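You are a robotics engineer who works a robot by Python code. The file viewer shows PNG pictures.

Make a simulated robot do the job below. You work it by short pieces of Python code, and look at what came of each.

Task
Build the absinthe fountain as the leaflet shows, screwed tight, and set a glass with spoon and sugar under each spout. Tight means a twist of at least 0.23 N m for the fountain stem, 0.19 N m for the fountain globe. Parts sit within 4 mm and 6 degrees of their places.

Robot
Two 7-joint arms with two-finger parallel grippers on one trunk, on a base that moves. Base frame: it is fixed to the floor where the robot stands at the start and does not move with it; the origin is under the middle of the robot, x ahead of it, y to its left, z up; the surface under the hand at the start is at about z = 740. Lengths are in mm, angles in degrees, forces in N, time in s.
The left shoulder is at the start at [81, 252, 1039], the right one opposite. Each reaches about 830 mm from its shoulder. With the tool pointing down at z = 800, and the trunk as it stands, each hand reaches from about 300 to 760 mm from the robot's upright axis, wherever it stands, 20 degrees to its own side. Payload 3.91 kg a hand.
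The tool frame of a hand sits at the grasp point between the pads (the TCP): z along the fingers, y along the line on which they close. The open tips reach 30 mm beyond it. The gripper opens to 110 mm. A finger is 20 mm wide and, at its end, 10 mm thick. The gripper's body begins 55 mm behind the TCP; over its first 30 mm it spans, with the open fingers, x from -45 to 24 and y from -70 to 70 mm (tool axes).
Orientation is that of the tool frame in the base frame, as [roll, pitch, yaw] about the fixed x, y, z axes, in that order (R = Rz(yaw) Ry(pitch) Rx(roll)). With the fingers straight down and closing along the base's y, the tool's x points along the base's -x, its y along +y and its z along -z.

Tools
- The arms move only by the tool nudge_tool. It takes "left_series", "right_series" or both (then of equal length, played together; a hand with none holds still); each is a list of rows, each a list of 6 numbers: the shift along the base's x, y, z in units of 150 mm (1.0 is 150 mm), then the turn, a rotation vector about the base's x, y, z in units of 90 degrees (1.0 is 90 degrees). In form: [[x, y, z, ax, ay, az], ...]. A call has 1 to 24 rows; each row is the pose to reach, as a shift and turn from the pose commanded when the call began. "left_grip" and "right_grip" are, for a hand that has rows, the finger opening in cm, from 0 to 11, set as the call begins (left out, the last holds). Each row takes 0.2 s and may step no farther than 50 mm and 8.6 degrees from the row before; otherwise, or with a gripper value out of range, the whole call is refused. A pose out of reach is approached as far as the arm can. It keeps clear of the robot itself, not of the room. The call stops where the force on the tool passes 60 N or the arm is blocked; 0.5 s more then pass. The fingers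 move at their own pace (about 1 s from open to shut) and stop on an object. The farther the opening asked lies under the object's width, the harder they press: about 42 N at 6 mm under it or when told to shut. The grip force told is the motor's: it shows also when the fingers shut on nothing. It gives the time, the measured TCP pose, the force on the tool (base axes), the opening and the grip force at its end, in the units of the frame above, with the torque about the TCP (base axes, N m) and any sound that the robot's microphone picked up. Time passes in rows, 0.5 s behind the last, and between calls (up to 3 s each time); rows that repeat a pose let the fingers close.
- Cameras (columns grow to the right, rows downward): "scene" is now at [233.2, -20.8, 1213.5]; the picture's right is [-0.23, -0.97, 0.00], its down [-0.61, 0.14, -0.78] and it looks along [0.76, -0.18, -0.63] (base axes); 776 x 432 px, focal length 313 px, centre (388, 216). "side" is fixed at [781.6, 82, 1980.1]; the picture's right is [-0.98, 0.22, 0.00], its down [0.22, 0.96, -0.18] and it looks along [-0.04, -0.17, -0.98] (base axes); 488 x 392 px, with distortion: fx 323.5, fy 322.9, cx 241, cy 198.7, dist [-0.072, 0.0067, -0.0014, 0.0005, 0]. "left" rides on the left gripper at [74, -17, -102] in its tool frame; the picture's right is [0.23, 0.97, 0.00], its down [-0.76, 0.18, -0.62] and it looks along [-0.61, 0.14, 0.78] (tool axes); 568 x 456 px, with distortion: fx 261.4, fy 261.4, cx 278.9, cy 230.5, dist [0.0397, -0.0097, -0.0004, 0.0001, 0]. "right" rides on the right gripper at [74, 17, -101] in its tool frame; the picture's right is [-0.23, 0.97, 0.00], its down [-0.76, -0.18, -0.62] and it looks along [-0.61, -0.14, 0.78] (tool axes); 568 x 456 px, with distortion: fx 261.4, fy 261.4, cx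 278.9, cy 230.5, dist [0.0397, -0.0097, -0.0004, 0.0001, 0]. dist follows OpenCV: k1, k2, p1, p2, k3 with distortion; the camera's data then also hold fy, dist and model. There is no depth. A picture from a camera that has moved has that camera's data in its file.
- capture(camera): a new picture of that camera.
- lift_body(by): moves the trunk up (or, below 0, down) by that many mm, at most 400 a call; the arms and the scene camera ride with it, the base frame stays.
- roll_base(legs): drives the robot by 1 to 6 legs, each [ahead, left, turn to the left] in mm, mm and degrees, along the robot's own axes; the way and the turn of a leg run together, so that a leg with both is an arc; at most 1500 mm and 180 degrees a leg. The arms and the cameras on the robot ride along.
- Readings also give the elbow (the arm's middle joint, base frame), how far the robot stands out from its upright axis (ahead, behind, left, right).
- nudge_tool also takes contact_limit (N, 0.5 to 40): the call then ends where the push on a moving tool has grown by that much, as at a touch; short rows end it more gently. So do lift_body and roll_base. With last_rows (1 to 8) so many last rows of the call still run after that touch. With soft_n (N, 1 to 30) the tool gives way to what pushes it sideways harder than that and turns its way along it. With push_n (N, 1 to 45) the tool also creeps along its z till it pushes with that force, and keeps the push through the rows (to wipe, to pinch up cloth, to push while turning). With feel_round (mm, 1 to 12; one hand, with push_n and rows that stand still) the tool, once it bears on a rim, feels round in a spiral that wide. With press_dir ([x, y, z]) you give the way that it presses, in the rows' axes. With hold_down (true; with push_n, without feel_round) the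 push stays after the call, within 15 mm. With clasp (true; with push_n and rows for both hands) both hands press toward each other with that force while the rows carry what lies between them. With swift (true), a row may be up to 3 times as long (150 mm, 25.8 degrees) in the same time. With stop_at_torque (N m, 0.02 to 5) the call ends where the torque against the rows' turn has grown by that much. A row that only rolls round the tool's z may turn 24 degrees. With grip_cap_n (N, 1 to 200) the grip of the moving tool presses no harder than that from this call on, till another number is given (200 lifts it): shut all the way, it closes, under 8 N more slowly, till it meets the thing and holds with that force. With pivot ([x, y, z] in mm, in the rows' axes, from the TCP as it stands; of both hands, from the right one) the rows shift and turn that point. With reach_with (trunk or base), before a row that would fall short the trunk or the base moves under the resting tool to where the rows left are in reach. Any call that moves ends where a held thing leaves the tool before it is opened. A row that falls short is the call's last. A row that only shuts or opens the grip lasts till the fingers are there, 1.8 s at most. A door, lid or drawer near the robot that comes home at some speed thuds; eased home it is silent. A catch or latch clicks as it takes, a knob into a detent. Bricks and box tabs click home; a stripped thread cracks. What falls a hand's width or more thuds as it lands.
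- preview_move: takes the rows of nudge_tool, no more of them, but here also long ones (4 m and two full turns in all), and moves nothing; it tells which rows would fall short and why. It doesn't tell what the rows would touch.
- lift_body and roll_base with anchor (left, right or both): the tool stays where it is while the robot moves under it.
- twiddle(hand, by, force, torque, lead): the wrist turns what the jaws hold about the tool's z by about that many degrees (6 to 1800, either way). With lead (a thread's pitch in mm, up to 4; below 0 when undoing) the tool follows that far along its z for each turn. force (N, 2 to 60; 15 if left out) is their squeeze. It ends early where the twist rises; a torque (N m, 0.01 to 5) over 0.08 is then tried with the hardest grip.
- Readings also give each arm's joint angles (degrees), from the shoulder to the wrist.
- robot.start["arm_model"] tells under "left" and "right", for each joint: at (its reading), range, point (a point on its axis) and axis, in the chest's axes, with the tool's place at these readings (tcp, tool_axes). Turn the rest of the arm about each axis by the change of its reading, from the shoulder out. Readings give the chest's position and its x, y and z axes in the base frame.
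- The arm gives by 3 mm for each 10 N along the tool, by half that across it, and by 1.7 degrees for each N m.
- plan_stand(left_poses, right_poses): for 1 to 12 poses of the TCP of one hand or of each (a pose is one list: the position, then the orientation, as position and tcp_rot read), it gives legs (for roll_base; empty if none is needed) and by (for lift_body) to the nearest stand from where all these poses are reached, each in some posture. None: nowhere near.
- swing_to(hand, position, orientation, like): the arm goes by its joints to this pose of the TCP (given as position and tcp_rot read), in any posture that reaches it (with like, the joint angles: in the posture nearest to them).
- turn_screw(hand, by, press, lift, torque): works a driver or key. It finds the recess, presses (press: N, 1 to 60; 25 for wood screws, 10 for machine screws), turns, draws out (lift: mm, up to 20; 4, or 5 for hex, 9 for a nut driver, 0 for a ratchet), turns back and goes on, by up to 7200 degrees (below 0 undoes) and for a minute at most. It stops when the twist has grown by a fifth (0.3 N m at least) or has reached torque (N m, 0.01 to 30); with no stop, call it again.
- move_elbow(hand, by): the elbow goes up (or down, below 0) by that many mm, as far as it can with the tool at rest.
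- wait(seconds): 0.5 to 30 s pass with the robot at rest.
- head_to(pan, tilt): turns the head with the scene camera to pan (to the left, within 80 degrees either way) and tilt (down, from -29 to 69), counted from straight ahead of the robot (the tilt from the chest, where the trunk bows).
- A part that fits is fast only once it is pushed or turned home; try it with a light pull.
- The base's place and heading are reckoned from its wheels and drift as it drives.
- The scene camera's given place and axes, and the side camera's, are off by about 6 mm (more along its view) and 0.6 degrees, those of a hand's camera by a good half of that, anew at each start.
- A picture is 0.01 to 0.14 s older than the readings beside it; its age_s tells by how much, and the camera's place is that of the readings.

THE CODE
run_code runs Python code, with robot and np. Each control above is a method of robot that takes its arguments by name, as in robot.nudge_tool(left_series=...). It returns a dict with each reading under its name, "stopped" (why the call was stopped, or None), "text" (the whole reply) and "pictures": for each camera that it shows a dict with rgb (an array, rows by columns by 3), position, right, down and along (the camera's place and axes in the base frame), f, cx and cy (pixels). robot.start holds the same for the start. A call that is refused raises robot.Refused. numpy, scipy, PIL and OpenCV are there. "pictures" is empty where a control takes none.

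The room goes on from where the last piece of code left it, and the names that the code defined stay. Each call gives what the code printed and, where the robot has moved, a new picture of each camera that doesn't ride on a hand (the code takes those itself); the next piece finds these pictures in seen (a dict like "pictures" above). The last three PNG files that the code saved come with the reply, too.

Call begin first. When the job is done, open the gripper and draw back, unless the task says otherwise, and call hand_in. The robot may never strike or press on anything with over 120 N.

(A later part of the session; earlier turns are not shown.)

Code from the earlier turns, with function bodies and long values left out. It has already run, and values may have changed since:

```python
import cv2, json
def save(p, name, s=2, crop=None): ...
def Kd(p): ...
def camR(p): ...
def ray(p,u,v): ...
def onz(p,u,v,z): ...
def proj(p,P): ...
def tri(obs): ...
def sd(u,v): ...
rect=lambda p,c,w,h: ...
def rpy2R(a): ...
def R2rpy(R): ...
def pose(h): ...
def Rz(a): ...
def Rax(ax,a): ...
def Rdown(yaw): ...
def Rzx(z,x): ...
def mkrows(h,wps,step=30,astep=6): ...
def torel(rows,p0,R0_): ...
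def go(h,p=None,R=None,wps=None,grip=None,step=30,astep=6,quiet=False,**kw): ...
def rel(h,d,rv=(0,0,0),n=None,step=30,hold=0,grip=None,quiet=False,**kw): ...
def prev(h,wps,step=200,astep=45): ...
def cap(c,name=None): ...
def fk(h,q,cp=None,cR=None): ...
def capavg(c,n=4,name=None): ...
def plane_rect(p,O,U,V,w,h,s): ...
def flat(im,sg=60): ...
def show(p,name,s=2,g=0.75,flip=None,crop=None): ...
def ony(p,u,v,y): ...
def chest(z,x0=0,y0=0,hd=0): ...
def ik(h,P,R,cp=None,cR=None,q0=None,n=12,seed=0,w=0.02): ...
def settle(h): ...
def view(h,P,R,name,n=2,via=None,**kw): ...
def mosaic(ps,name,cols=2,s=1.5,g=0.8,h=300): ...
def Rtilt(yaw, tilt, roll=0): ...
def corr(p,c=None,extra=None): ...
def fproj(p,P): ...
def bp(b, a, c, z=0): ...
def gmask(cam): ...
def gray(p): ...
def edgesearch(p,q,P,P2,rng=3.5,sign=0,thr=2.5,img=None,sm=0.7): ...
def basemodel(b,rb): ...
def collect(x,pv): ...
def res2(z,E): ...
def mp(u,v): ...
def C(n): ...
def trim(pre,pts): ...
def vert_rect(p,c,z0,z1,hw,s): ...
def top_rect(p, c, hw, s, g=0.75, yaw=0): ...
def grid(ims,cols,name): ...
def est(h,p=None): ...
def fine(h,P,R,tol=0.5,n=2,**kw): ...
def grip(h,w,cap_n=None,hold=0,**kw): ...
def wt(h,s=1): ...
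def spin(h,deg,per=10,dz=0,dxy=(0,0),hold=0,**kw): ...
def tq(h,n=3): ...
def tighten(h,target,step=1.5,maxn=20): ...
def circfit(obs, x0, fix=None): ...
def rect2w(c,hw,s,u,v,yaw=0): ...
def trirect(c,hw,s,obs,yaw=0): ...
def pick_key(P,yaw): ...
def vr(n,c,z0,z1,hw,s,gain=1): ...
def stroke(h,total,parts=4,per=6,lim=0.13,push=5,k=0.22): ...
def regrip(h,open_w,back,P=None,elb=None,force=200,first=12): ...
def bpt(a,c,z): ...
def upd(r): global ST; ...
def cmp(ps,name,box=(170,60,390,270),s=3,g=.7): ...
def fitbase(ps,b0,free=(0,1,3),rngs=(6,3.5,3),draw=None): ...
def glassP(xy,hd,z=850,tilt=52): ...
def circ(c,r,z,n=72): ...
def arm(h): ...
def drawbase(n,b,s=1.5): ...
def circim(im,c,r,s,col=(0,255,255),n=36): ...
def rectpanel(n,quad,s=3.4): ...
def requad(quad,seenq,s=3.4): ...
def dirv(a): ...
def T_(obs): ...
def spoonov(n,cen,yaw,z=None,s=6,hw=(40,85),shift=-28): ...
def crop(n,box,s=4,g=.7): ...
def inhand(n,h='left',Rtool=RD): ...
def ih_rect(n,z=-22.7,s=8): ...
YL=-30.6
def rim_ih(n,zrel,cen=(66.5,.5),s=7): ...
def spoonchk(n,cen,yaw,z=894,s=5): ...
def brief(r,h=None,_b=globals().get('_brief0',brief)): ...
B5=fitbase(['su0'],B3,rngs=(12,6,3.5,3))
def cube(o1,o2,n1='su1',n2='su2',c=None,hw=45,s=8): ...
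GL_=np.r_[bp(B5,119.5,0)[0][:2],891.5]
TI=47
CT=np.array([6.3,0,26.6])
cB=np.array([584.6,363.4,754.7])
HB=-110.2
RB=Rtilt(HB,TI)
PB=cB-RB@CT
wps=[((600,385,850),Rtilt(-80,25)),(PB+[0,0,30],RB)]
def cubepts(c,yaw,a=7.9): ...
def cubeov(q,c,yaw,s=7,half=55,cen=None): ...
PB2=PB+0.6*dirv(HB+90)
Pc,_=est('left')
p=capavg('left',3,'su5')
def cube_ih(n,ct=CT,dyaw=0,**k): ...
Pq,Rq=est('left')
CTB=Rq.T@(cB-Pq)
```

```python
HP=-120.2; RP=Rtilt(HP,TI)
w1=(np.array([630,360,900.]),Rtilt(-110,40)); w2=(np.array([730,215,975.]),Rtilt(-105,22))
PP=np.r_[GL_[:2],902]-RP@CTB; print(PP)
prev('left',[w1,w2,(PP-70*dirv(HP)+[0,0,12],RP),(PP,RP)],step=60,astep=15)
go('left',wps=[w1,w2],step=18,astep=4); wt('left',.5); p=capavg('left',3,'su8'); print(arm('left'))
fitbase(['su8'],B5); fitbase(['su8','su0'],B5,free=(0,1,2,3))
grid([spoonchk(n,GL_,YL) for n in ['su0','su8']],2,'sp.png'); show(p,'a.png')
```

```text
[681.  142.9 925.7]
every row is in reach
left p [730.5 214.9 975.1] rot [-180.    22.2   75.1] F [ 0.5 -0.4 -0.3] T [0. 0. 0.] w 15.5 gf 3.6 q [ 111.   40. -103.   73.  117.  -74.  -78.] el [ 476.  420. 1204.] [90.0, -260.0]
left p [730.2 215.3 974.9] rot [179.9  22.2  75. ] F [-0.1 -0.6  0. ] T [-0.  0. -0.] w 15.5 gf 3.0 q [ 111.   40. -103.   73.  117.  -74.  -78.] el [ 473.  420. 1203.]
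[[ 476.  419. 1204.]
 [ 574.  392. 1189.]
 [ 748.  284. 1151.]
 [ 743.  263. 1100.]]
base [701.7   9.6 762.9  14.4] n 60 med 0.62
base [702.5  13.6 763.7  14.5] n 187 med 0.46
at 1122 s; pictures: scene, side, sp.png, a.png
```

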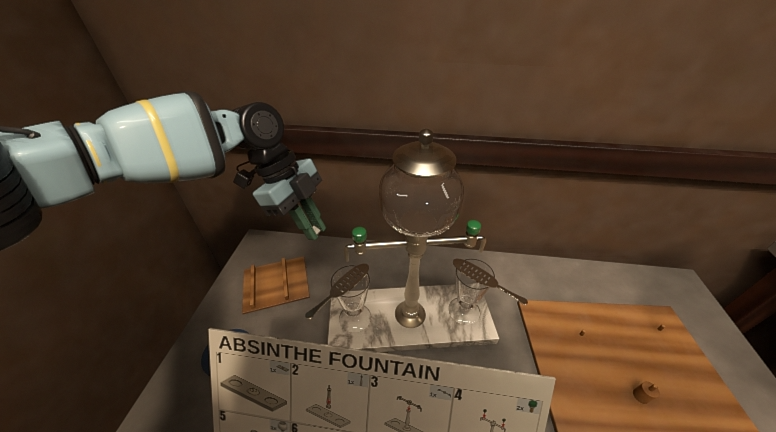

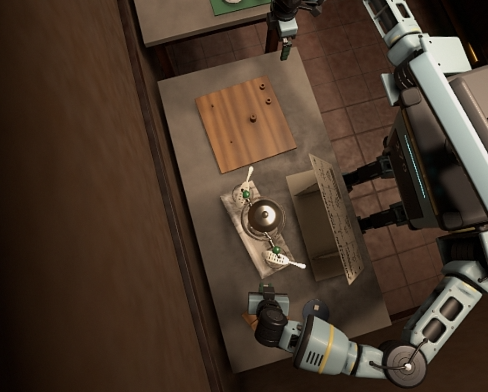

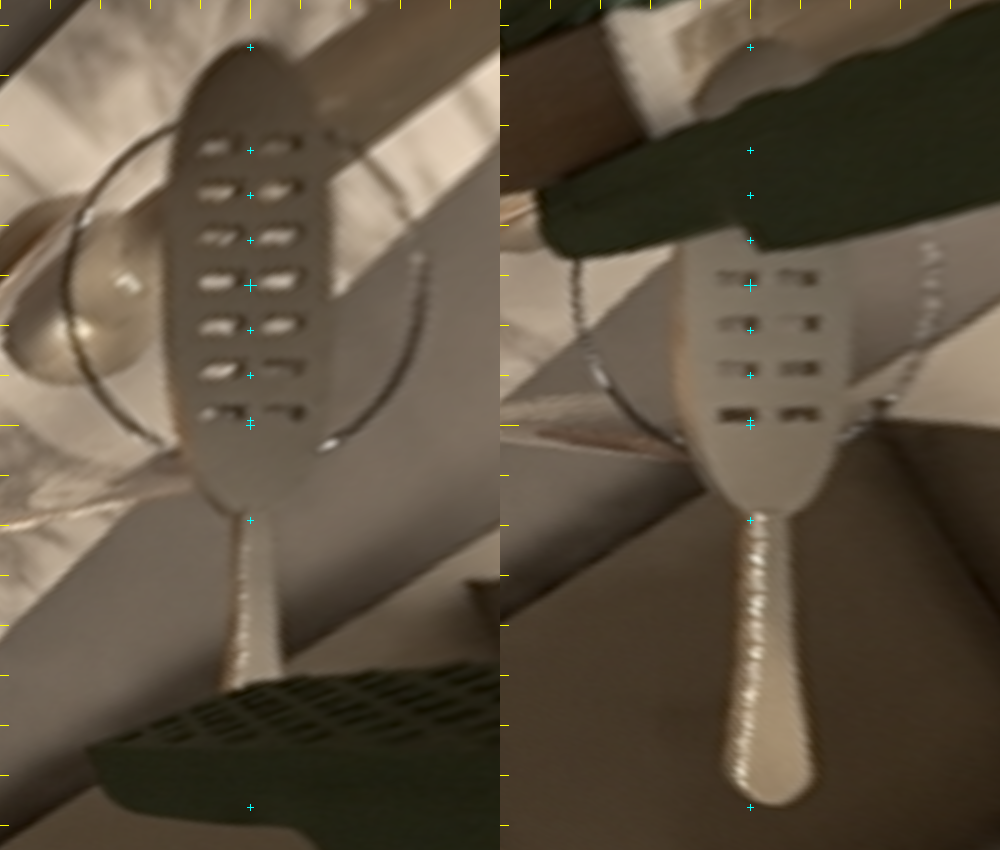

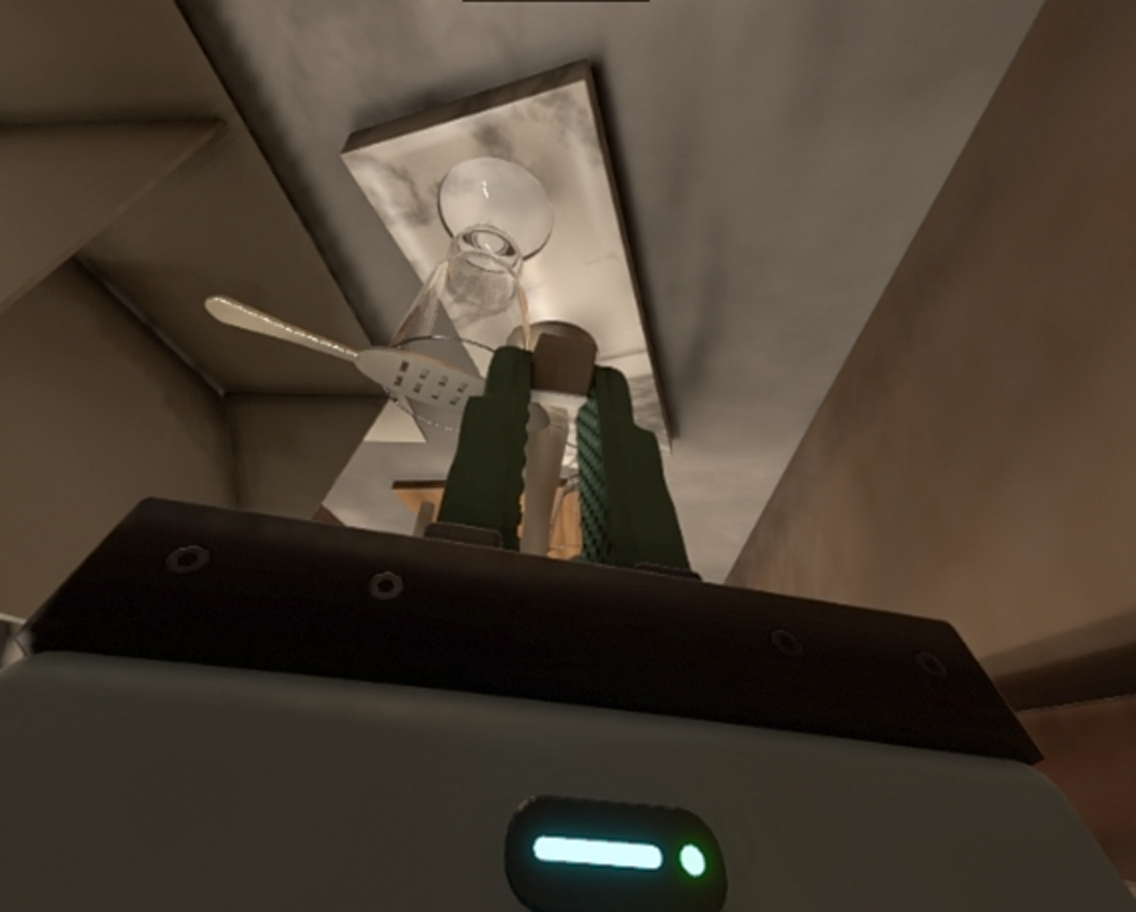

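```python
w3=(np.array([655,215,968.]),Rdown(-45)); w4=(np.array([640,212,960.]),Rdown(-30))
go('left',wps=[((700,250,975),Rtilt(-80,10)),w3],step=15,astep=5); wt('left',.5); p=capavg('left',3,'su9')
go('left',wps=[w4],step=15,astep=5,contact_limit=3); wt('left',.5); p=capavg('left',3,'su10')
for n in ['su9','su10']: fitbase([n],B5)
fitbase(['su8','su0','su9','su10'],B5,free=(0,1,2,3))
grid([spoonchk(n,GL_,YL) for n in ['su9','su10']],2,'sp.png')
```

```text
left p [654.9 215.6 968. ] rot [179.8  -0.3 135.4] F [ 0.  -0.2  0.5] T [ 0. -0.  0.] w 15.7 gf 3.3 q [ 125.   43. -118.  101.   98.  -71.   10.] el [ 458.  434. 1255.] [180.0, -170.0]
left p [655.3 215.7 968.3] rot [179.8  -0.2 135.3] F [-0.3 -0.6 -0.2] T [0. 0. 0.] w 15.7 gf 3.5 q [ 125.   43. -118.  101.   98.  -71.    9.] el [ 458.  434. 1255.]
left p [638.6 212.4 960. ] rot [-179.7    0.   150. ] F [ 0.4 -0.4 -0.5] T [ 0. -0.  0.] w 15.7 gf 3.6 q [ 124.   44. -120.  104.   97.  -69.   26.] el [ 454.  437. 1255.] [190.0, -150.0]
left p [639.  212.5 960.2] rot [-179.7    0.   149.9] F [ 0.2  0.3 -0.5] T [ 0.  -0.1  0.1] w 15.7 gf 3.5 q [ 124.   44. -120.  104.   97.  -69.   26.] el [ 454.  437. 1255.]
base [698.4  13.4 762.9  13.8] n 34 med 0.79
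base [702.8  11.2 762.9  12.2] n 18 med 1.38
base [702.4  13.6 763.7  14.5] n 241 med 0.71
at 1127 s; pictures: scene, side, sp.png
```

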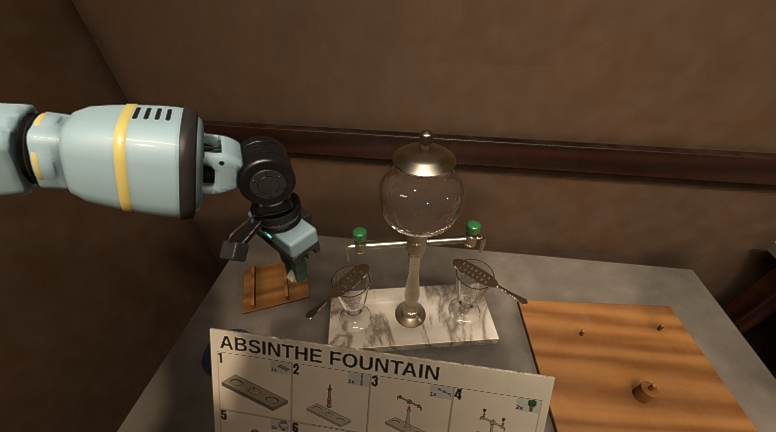

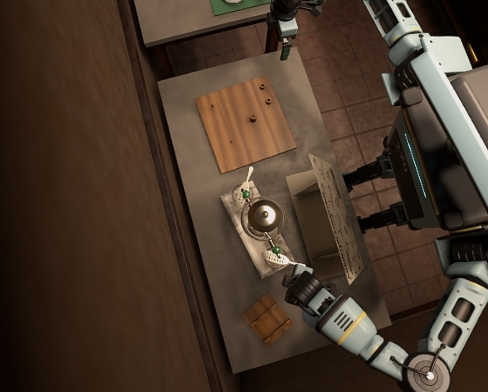

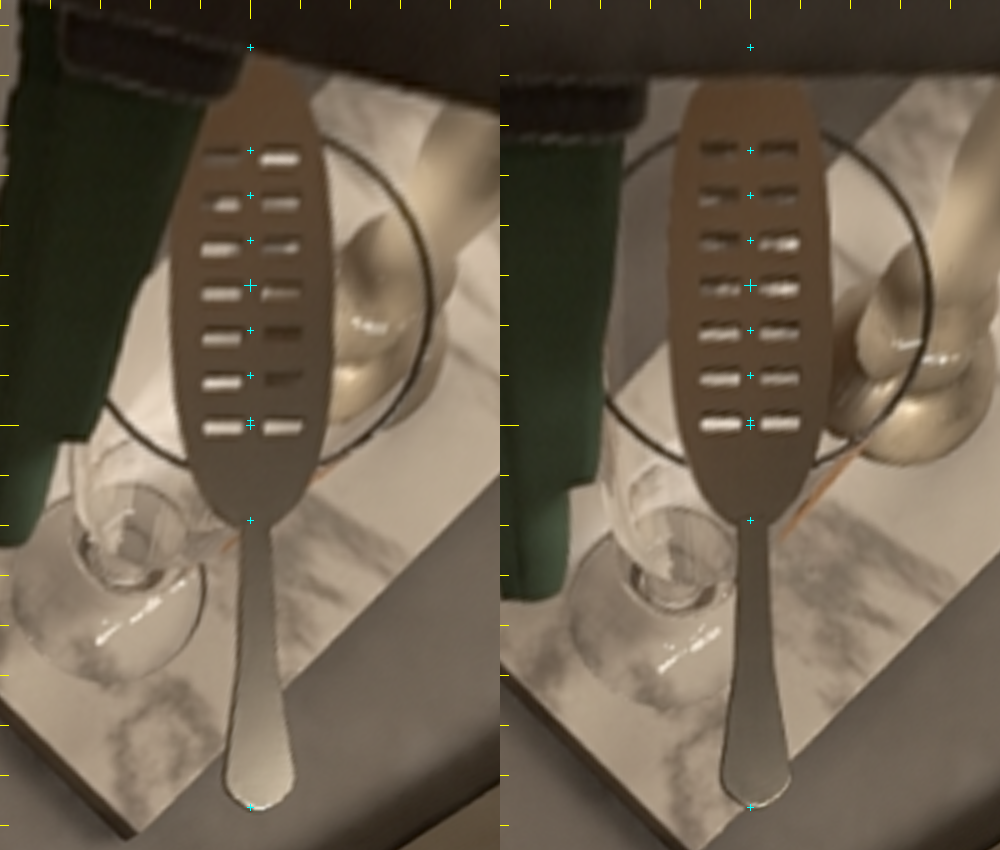

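```python
SLc=np.array([672.7,128.6,894.]); PP=SLc+[0,0,8]-RP@CTB; print(PP)
go('left',wps=[((690,255,975),Rtilt(-75,15)),(PP-85*dirv(HP)+[0,0,20],RP)],step=15,astep=5); print(arm('left'))
r=go('left',PP-30*dirv(HP)+[0,0,9],RP,step=8,contact_limit=2); capavg('left',3,'su11')
r=go('left',PP+[0,0,7],RP,step=6,contact_limit=2)
fine('left',PP+[0,0,7],RP,contact_limit=2); p=capavg('left',3,'su12'); print(arm('left'))
def spoon_over(n,cen,yaw,s=5,half=(110,60)):
    q=C(n); m=np.round(fproj(q,cen)[0]).astype(int)
    im=cv2.getRectSubPix(q.get('rgbf',q['rgb']).astype(np.float32),(2*half[0]+1,2*half[1]+1),(float(m[0]),float(m[1])))
    im=cv2.resize(im,None,fx=s,fy=s,interpolation=cv2.INTER_CUBIC); im=(255*(np.clip(im,0,255)/255)**.65).astype(np.uint8).copy()
    pts=[cen+Rz(yaw)@np.array([a,b,0]) for a in range(-27,28,9) for b in (-6,6)]+[cen+Rz(yaw)@np.array([47.5,0,0]),cen+Rz(yaw)@np.array([-47,0,0])]
    for u,v in fproj(q,pts): cv2.circle(im,(int((u-m[0]+half[0]+.5)*s),int((v-m[1]+half[1]+.5)*s)),2,(255,0,0),-1)
    for u,v in fproj(q,circ(cen,36.3,891.5,48)): cv2.circle(im,(int((u-m[0]+half[0]+.5)*s),int((v-m[1]+half[1]+.5)*s)),1,(0,255,255),-1)
    return im
grid([spoon_over(n,SLc,-30) for n in ['su11','su12']],1,'sp.png')
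p=capavg('scene',3,'gls'); show(p,'gls.png',s=7,crop=(280,210,440,340))
```

```text
[680.9 142.5 925.7]
left p [723.  215.2 945.5] rot [179.8  47.   59.6] F [-0.7 -0.4  0.9] T [ 0. -0. -0.] w 15.7 gf 3.4 q [  99.   32.  -95.   46.  136.  -92. -111.] el [ 496.  380. 1146.] [60.0, -290.0]
[[ 496.  378. 1147.]
 [ 596.  384. 1124.]
 [ 793.  336. 1076.]
 [ 773.  301. 1038.]]
left p [697.  168.9 934.3] rot [-179.8   47.3   59.9] F [ 0.1  0.1 -0.6] T [0. 0. 0.] w 15.7 gf 3.6 q [  98.   34.  -96.   60.  135.  -83. -104.] el [ 489.  390. 1145.] [70.0, -290.0]
left p [681.2 142.2 931.3] rot [179.6  46.8  59.5] F [-0.2  0.   0.5] T [ 0. -0. -0.] w 15.7 gf 3.7 q [  98.   36.  -95.   67.  134.  -78. -100.] el [ 484.  397. 1141.] [80.0, -280.0]
fine left [681.3 142.9 932.7] err [0.4 0.4 0.1] [-0.1  0.2 -0. ]
[[ 484.  395. 1142.]
 [ 580.  370. 1115.]
 [ 752.  262. 1063.]
 [ 731.  228. 1025.]]
at 1137 s; pictures: scene, side, sp.png, gls.png
```

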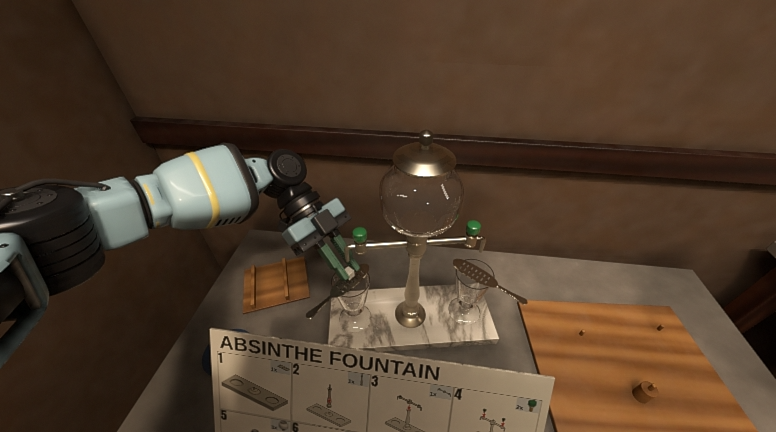

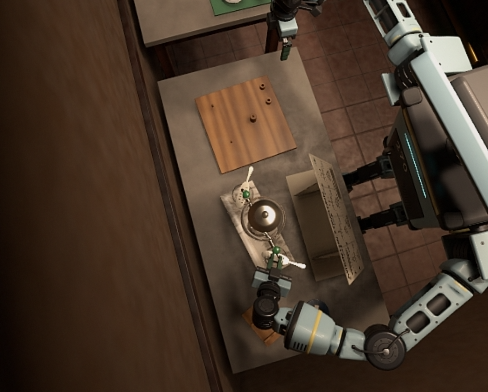

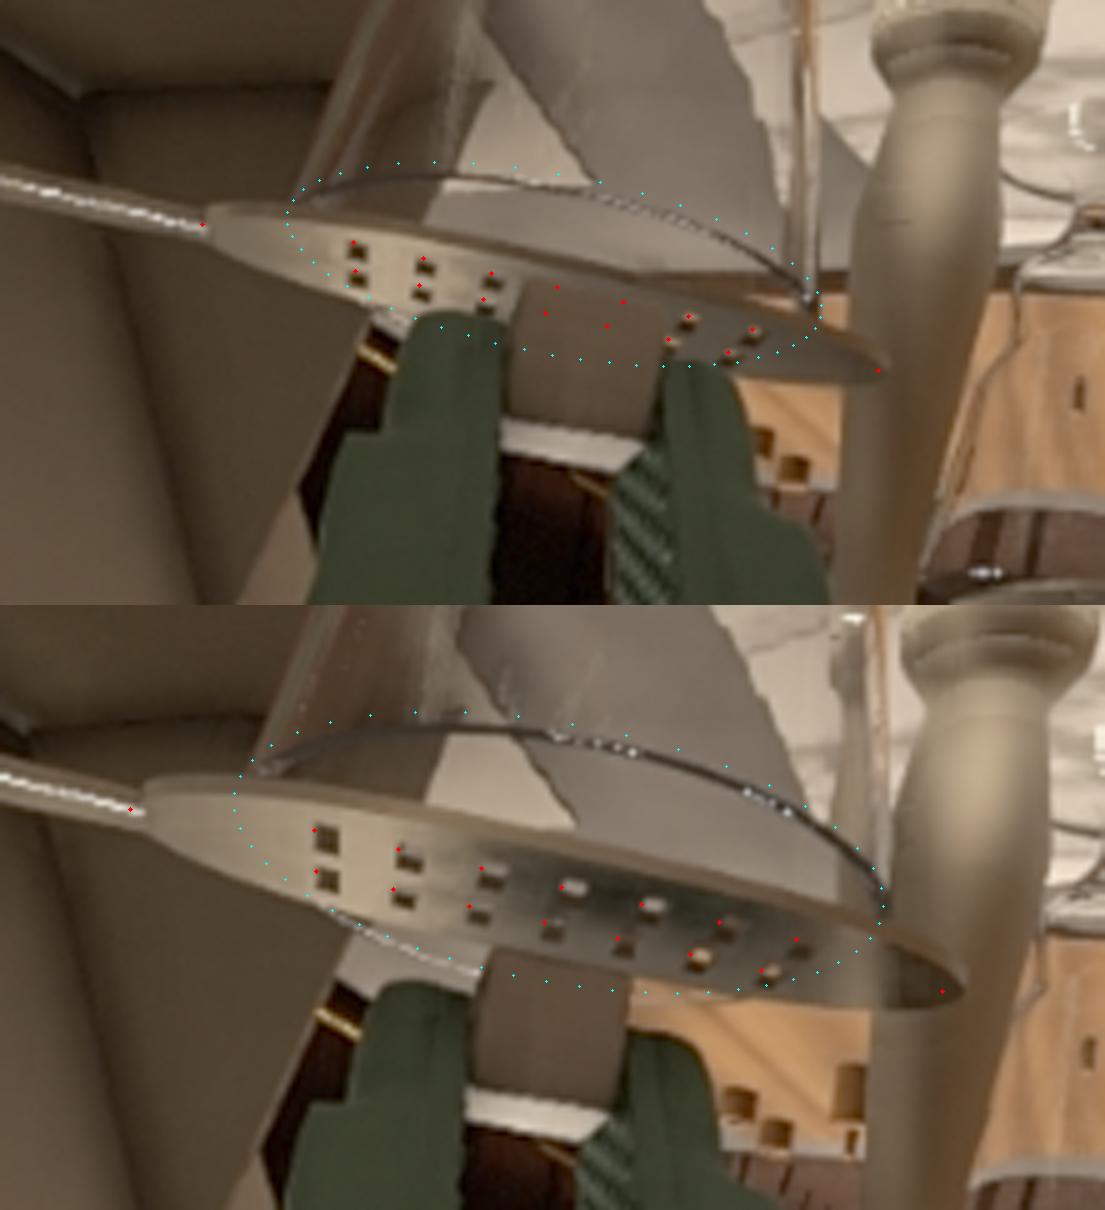

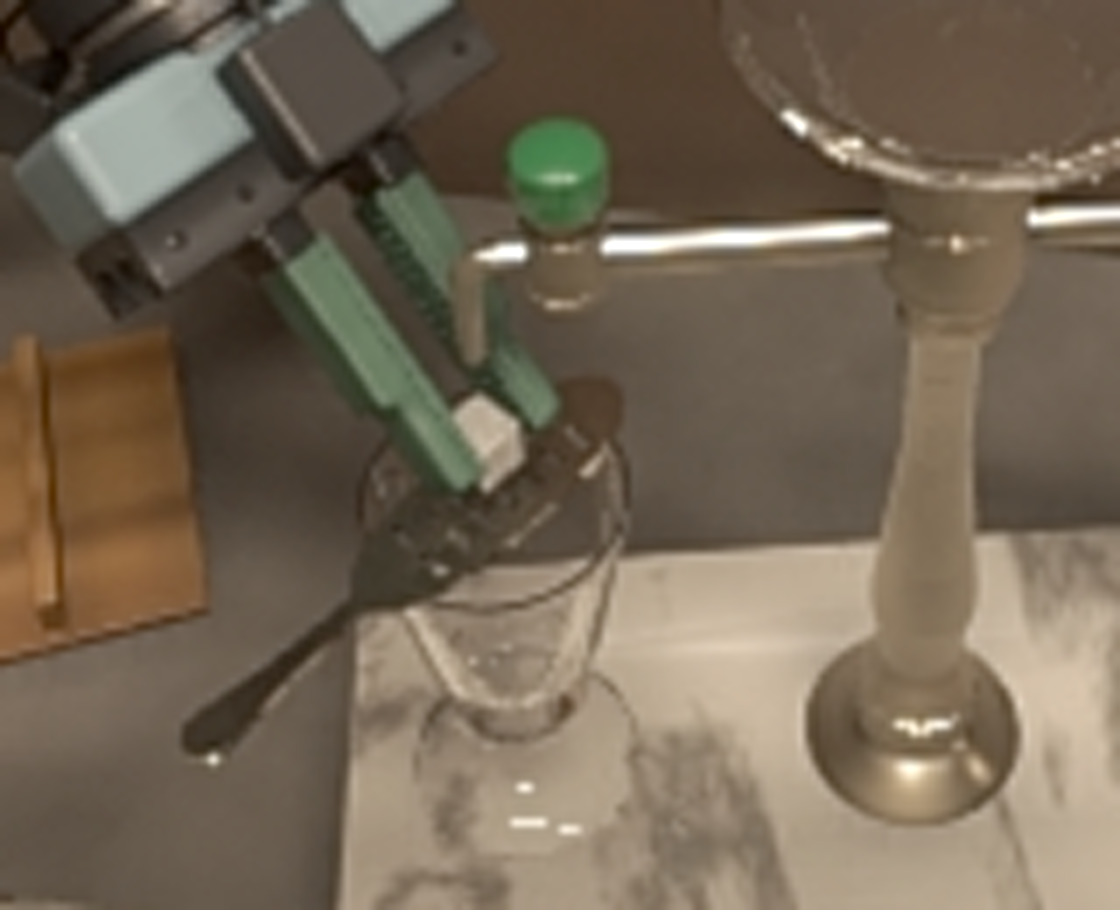

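```python
r=rel('left',[0,0,-9],n=16,contact_limit=1.0)
wt('left',.5); Pq,Rq=est('left'); print(Pq, Pq+Rq@CTB)
p=capavg('left',3,'su13')
grid([spoon_over(n,SLc,-30,s=7,half=(90,40)) for n in ['su13']],1,'sp.png')
grid([cube_ih('su7'),cube_ih('su13')],2,'a.png')
p=capavg('scene',3,'gls'); show(p,'gls.png',s=10,crop=(300,240,400,330))
```

```text
left p [679.9 142.4 925. ] rot [-179.8   47.2   59.9] F [-0.5 -1.2 -0.5] T [ 0. -0. -0.] w 15.7 gf 4.0 q [  98.   35.  -97.   67.  135.  -78. -101.] el [ 488.  394. 1139.] [80.0, -280.0]
STOPPED stopped in row 16 (left hand): the force on the tool changed by as much as was asked; the commanded pose now lies on the row's line, as far along as the tool got
  >> ['stops so far: 1', "stopped in row 16 (left hand): the force on the tool changed by as much as was asked; the commanded pose now lies on the row's line, as far along as the tool got"]
left p [680.  142.4 925. ] rot [-179.8   47.2   59.9] F [-0.4 -0.4 -0.2] T [ 0. -0.  0.] w 15.7 gf 3.5 q [  98.   35.  -97.   67.  135.  -78. -101.] el [ 488.  394. 1139.]
[680.8 142.5 924.8] [672.5 128.5 901.1]
at 1142 s; pictures: scene, side, sp.png, a.png, gls.png
```

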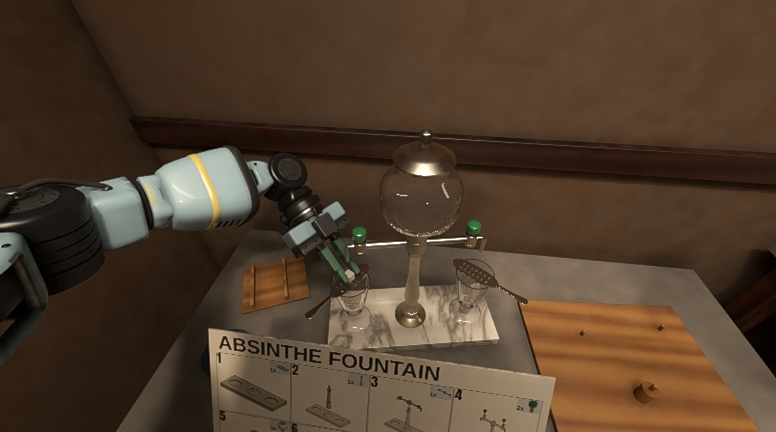

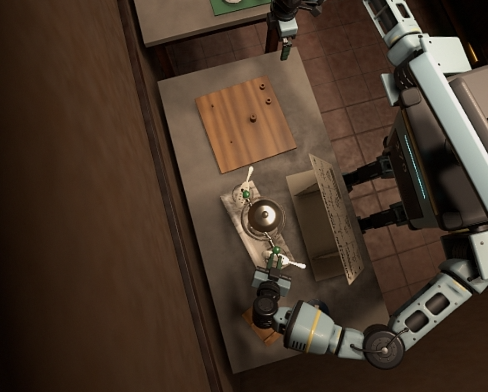

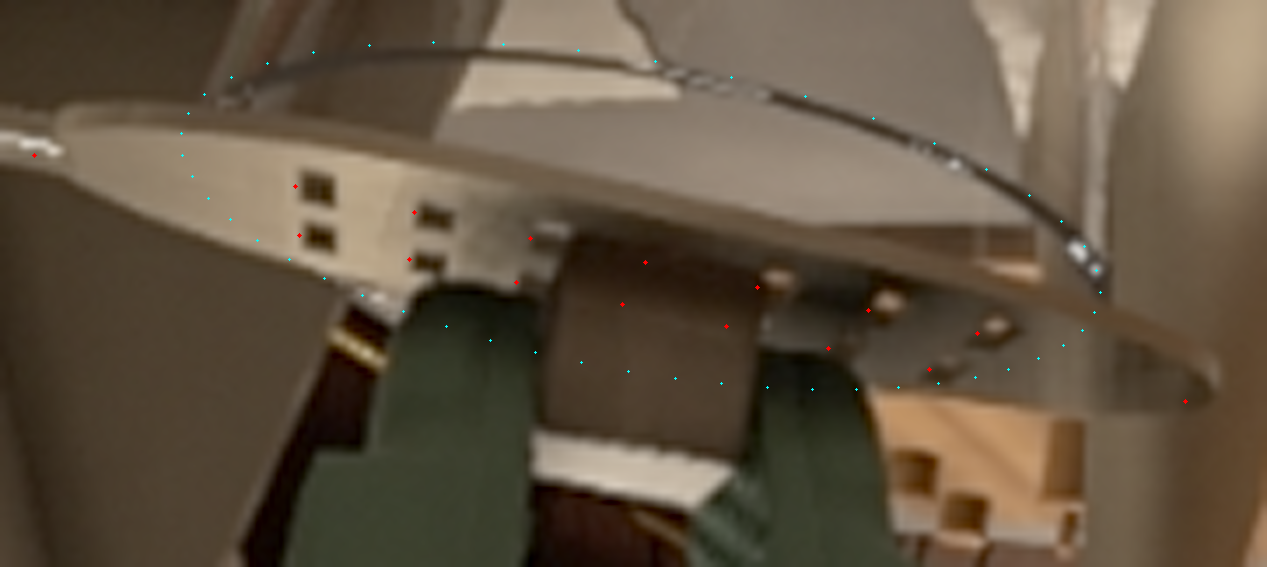

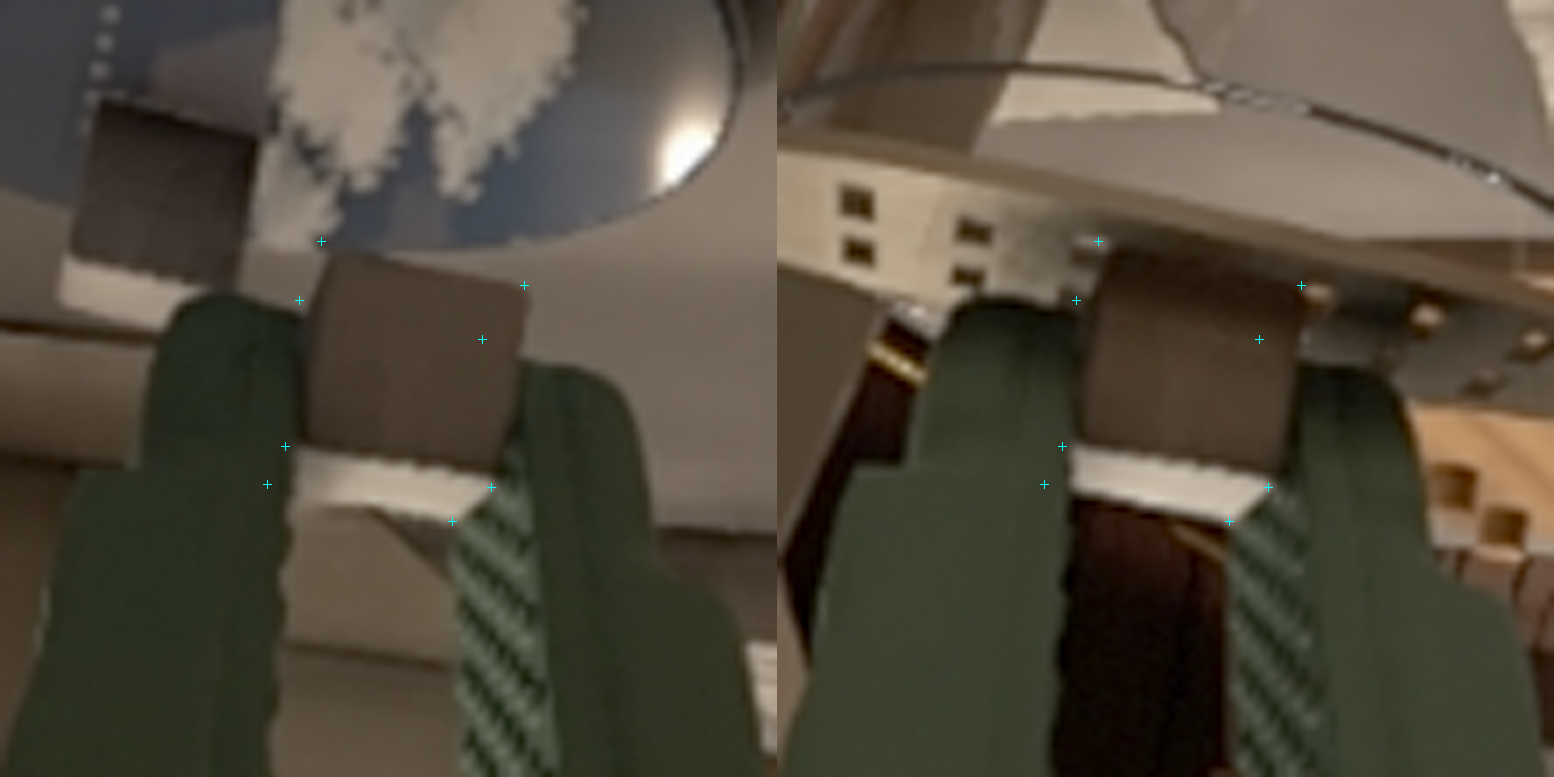

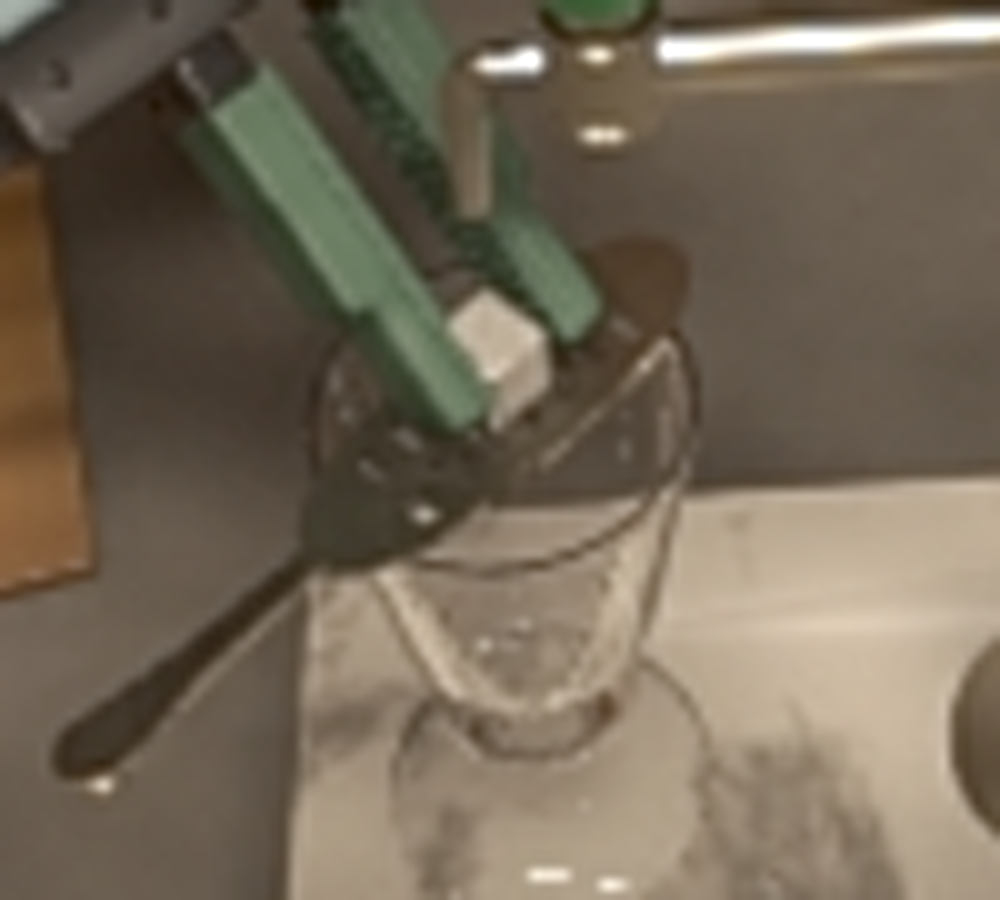

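```python
grip('left',21,5,hold=2); grip('left',32); capavg('left',2,'su14')
r=rel('left',-75*RP[:,2],step=8,contact_limit=2)
p=view('left',np.array([680,240,980.]),Rtilt(-95,13),'su15',n=3,grip=70)
p=view('left',np.array([645,215,965.]),Rdown(-35),'su16',n=3)
def cubechk(n,cen,yaw):
    a=spoonchk(n,cen,yaw,z=894,s=6)[100:700]
    b=top_rect(C(n),np.r_[cen[:2],909.8],50,6,yaw=yaw)
    for i in (-1,1):
        for j in (-1,1): cv2.drawMarker(b,(int(300+i*47),int(300+j*47)),(255,0,0),cv2.MARKER_CROSS,9,1)
    return np.vstack([a,b[150:450]])
grid([cubechk(n,SLc,-30.2) for n in ['su15','su16']],2,'sp.png')
p=capavg('scene',3,'gls'); show(p,'gls.png',s=10,crop=(300,240,400,330))
```

```text
left p [679.9 142.3 925.2] rot [-179.8   46.7   59.9] F [-0.7 -0.3  0.1] T [ 0. -0.  0.] w 20.6 gf 0.0 q [  98.   35.  -97.   67.  135.  -78. -100.] el [ 488.  394. 1142.] [80.0, -280.0]
left p [679.9 142.3 925.1] rot [-179.8   46.7   59.9] F [ 0.3 -0.1  0.1] T [-0. -0.  0.] w 31.9 gf 0.1 q [  98.   35.  -97.   67.  135.  -78. -100.] el [ 488.  394. 1142.] [80.0, -280.0]
left p [708.7 189.9 976.4] rot [-179.8   46.7   59.8] F [ 0.   0.3 -0.1] T [ 0. -0.  0.] w 31.9 gf 0.0 q [ 102.   36.  -94.   58.  136.  -88. -103.] el [ 487.  397. 1159.] [70.0, -280.0]
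left p [679.4 239.7 979.8] rot [179.4  13.2  85.4] F [0.3 0.4 0. ] T [-0. -0.  0.] w 69.7 gf 0.1 q [ 119.   50. -110.   94.  107.  -69.  -56.] el [ 438.  460. 1232.] [110.0, -240.0]
left p [644.6 214.4 964.5] rot [-179.6   -0.1  145.1] F [ 0.2  0.1 -0.2] T [ 0.  0. -0.] w 69.7 gf 0.1 q [ 126.   44. -120.  104.   98.  -70.   20.] el [ 456.  438. 1255.] [190.0, -160.0]
at 1151 s; pictures: scene, side, sp.png, gls.png
```

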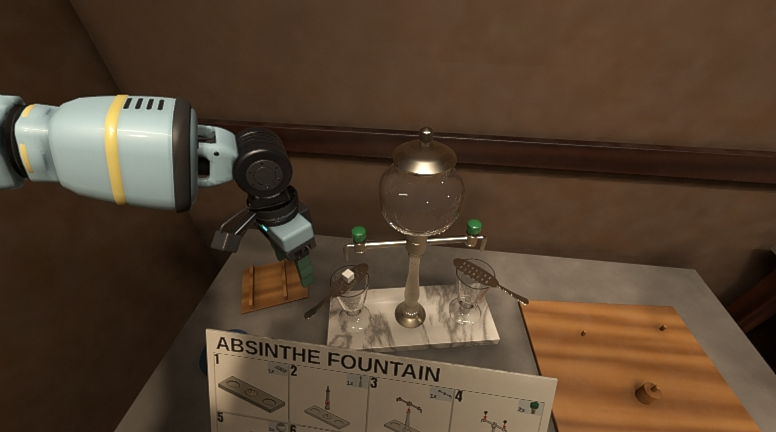

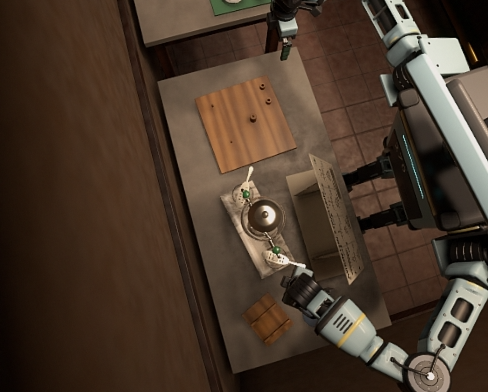

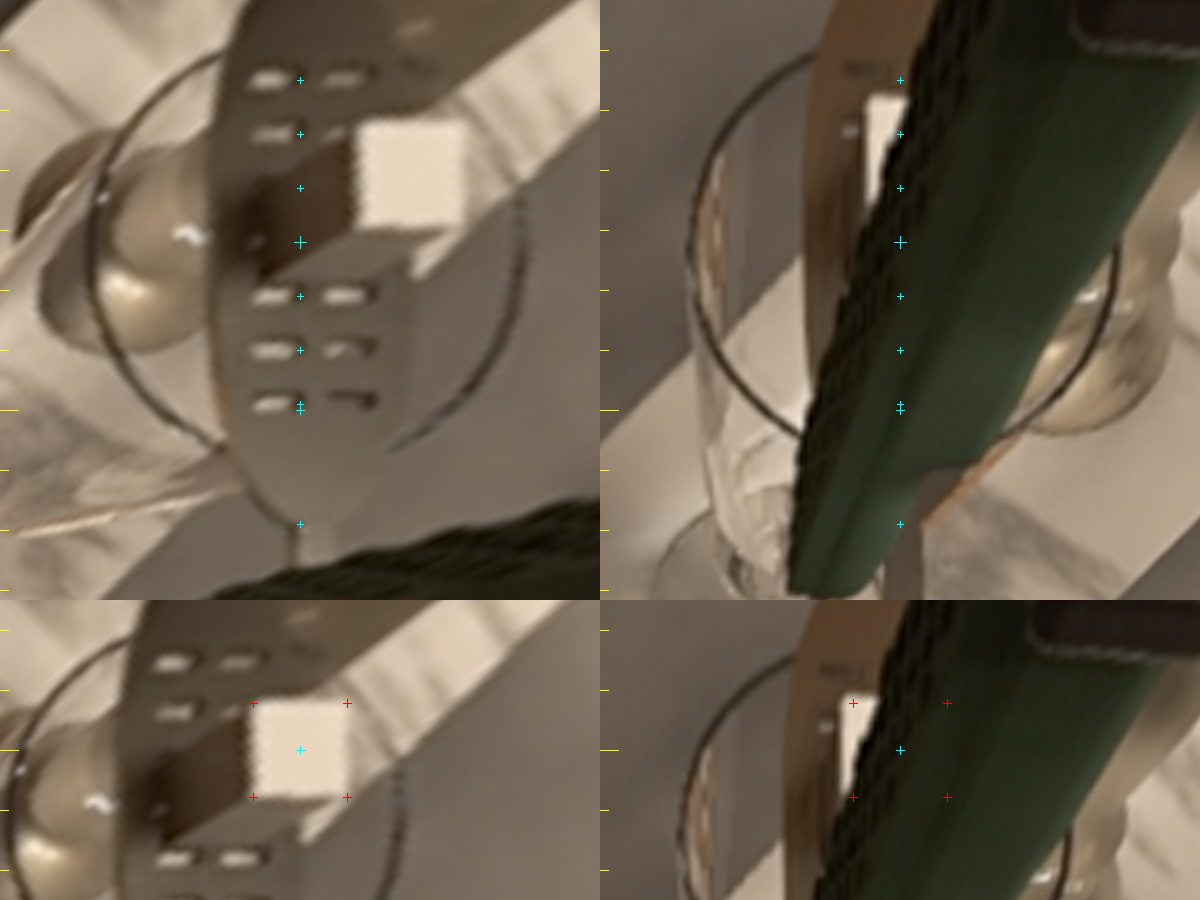

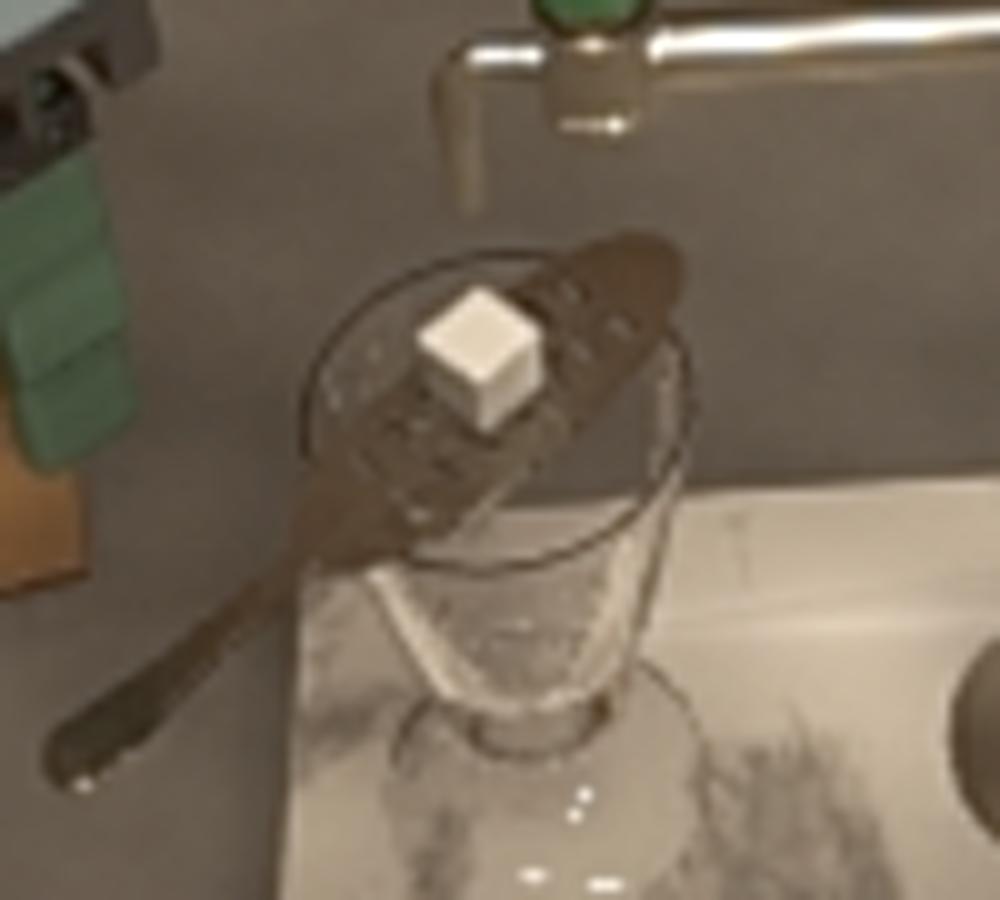

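```python
grip('left',10)
p=view('left',np.array([642,205,958.]),Rdown(-30),'su17',n=4)
p=view('left',np.array([655,210,965.]),Rdown(-45),'su18',n=4)
grid([cubechk(n,SLc,-30.2) for n in ['su17','su18']],2,'sp.png')
```

```text
left p [644.7 214.6 964.6] rot [-179.6    0.   144.9] F [-0.2  0.8 -0.2] T [ 0. -0.  0.] w 7.5 gf 0.0 q [ 126.   44. -120.  104.   98.  -70.   20.] el [ 456.  438. 1255.] [190.0, -160.0]
left p [642.3 204.6 957.9] rot [-179.9   -0.4  150.3] F [-0.4  0.1  0.2] T [-0. -0. -0.] w 10.4 gf 0.1 q [ 126.   42. -120.  104.   97.  -69.   27.] el [ 461.  429. 1253.] [200.0, -150.0]
left p [656.  211.8 966.7] rot [179.7   0.1 134.8] F [-0.3  0.4  0.1] T [-0. -0. -0.] w 10.4 gf 0.1 q [ 124.   42. -118.  101.   97.  -70.   10.] el [ 464.  428. 1256.] [180.0, -170.0]
at 1158 s; pictures: scene, side, sp.png
```

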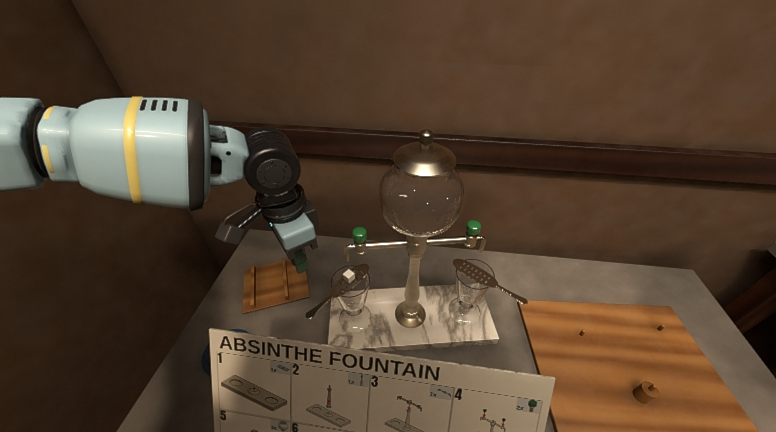

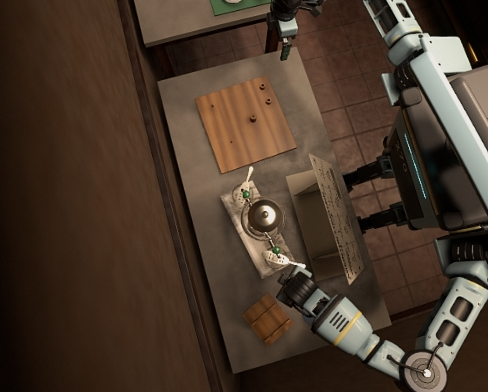

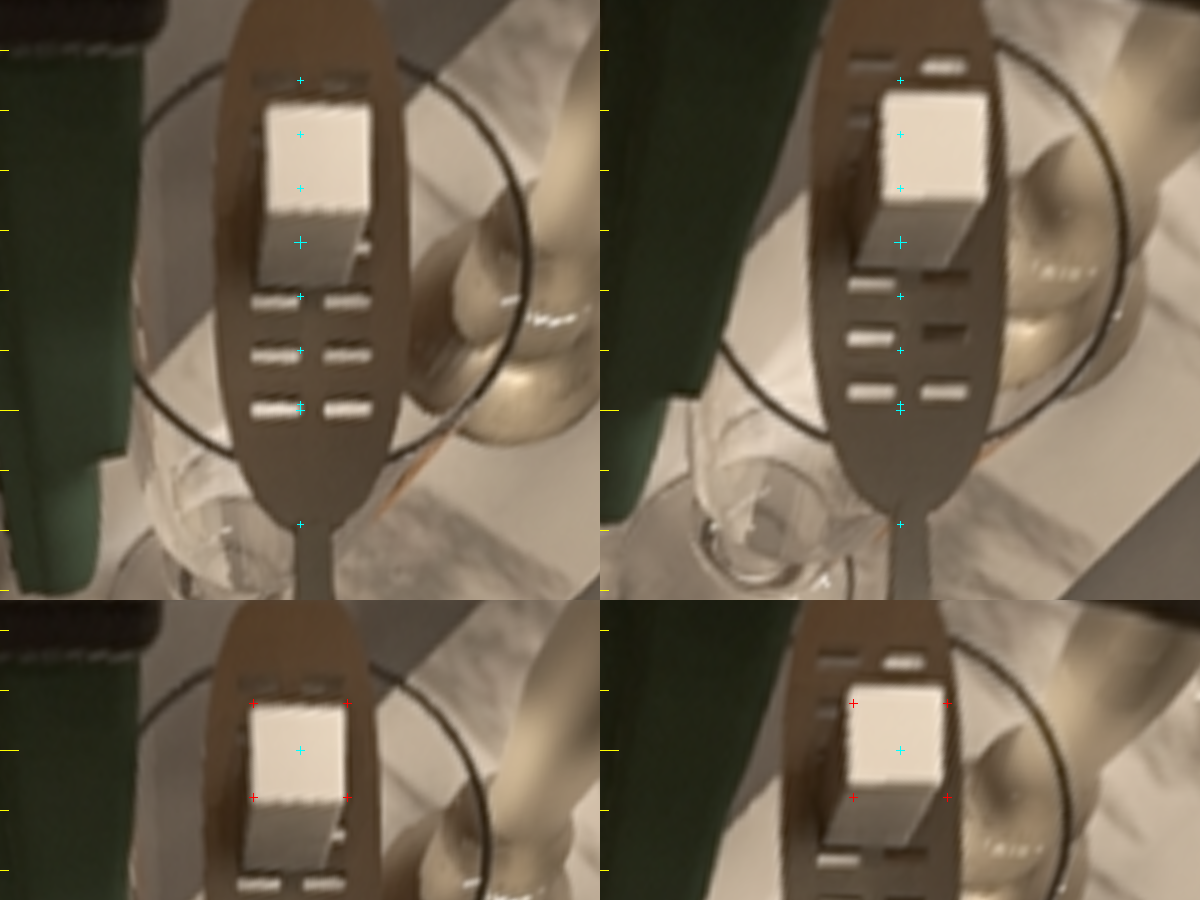

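```python
cA=np.array([553.0,341.0,754.7]); HA=-24.1; RA_=Rtilt(HA,TI); PA_=cA-RA_@CT
p=view('left',np.r_[cA[:2]+[45,-5],860.],Rtilt(-24,3),'sv1',n=3,via=[((640,330,950),Rdown(-35))],grip=34)
p=view('left',np.r_[cA[:2]+[20,10],830.],Rtilt(-24,20),'sv2',n=3); print(arm('left'))
def cubetop(n,c,yaw,s=10):
    b=top_rect(C(n),np.r_[c[:2],c[2]+7.9],25,s,yaw=yaw)
    for i in (-1,1):
        for j in (-1,1): cv2.drawMarker(b,(int(25*s+i*7.85*s),int(25*s+j*7.85*s)),(255,0,0),cv2.MARKER_CROSS,9,1)
    return b
grid([cubetop(n,cA,HA) for n in ['su1','su2','sv1','sv2']],2,'sp.png')
prev('left',[(PA_+[0,0,30],RA_),(PA_,RA_)],step=60,astep=15)
```

```text
left p [597.7 334.  858.3] rot [179.9   3.1 156. ] F [-0.1 -0.1 -0.3] T [0. 0. 0.] w 34.6 gf 0.0 q [ 114.   62. -124.  107.   82.  -58.   22.] el [ 379.  510. 1201.] [190.0, -150.0]
left p [573.9 352.4 828.8] rot [179.9  20.  156.3] F [0.2 0.2 0.2] T [0. 0. 0.] w 34.6 gf 0.0 q [ 104.   75. -122.  114.   60.  -40.   29.] el [ 314.  538. 1177.] [200.0, -150.0]
[[ 315.  540. 1178.]
 [ 390.  505. 1118.]
 [ 515.  379. 1008.]
 [ 532.  371.  956.]]
every row is in reach
at 1162 s; pictures: scene, side, sp.png
```

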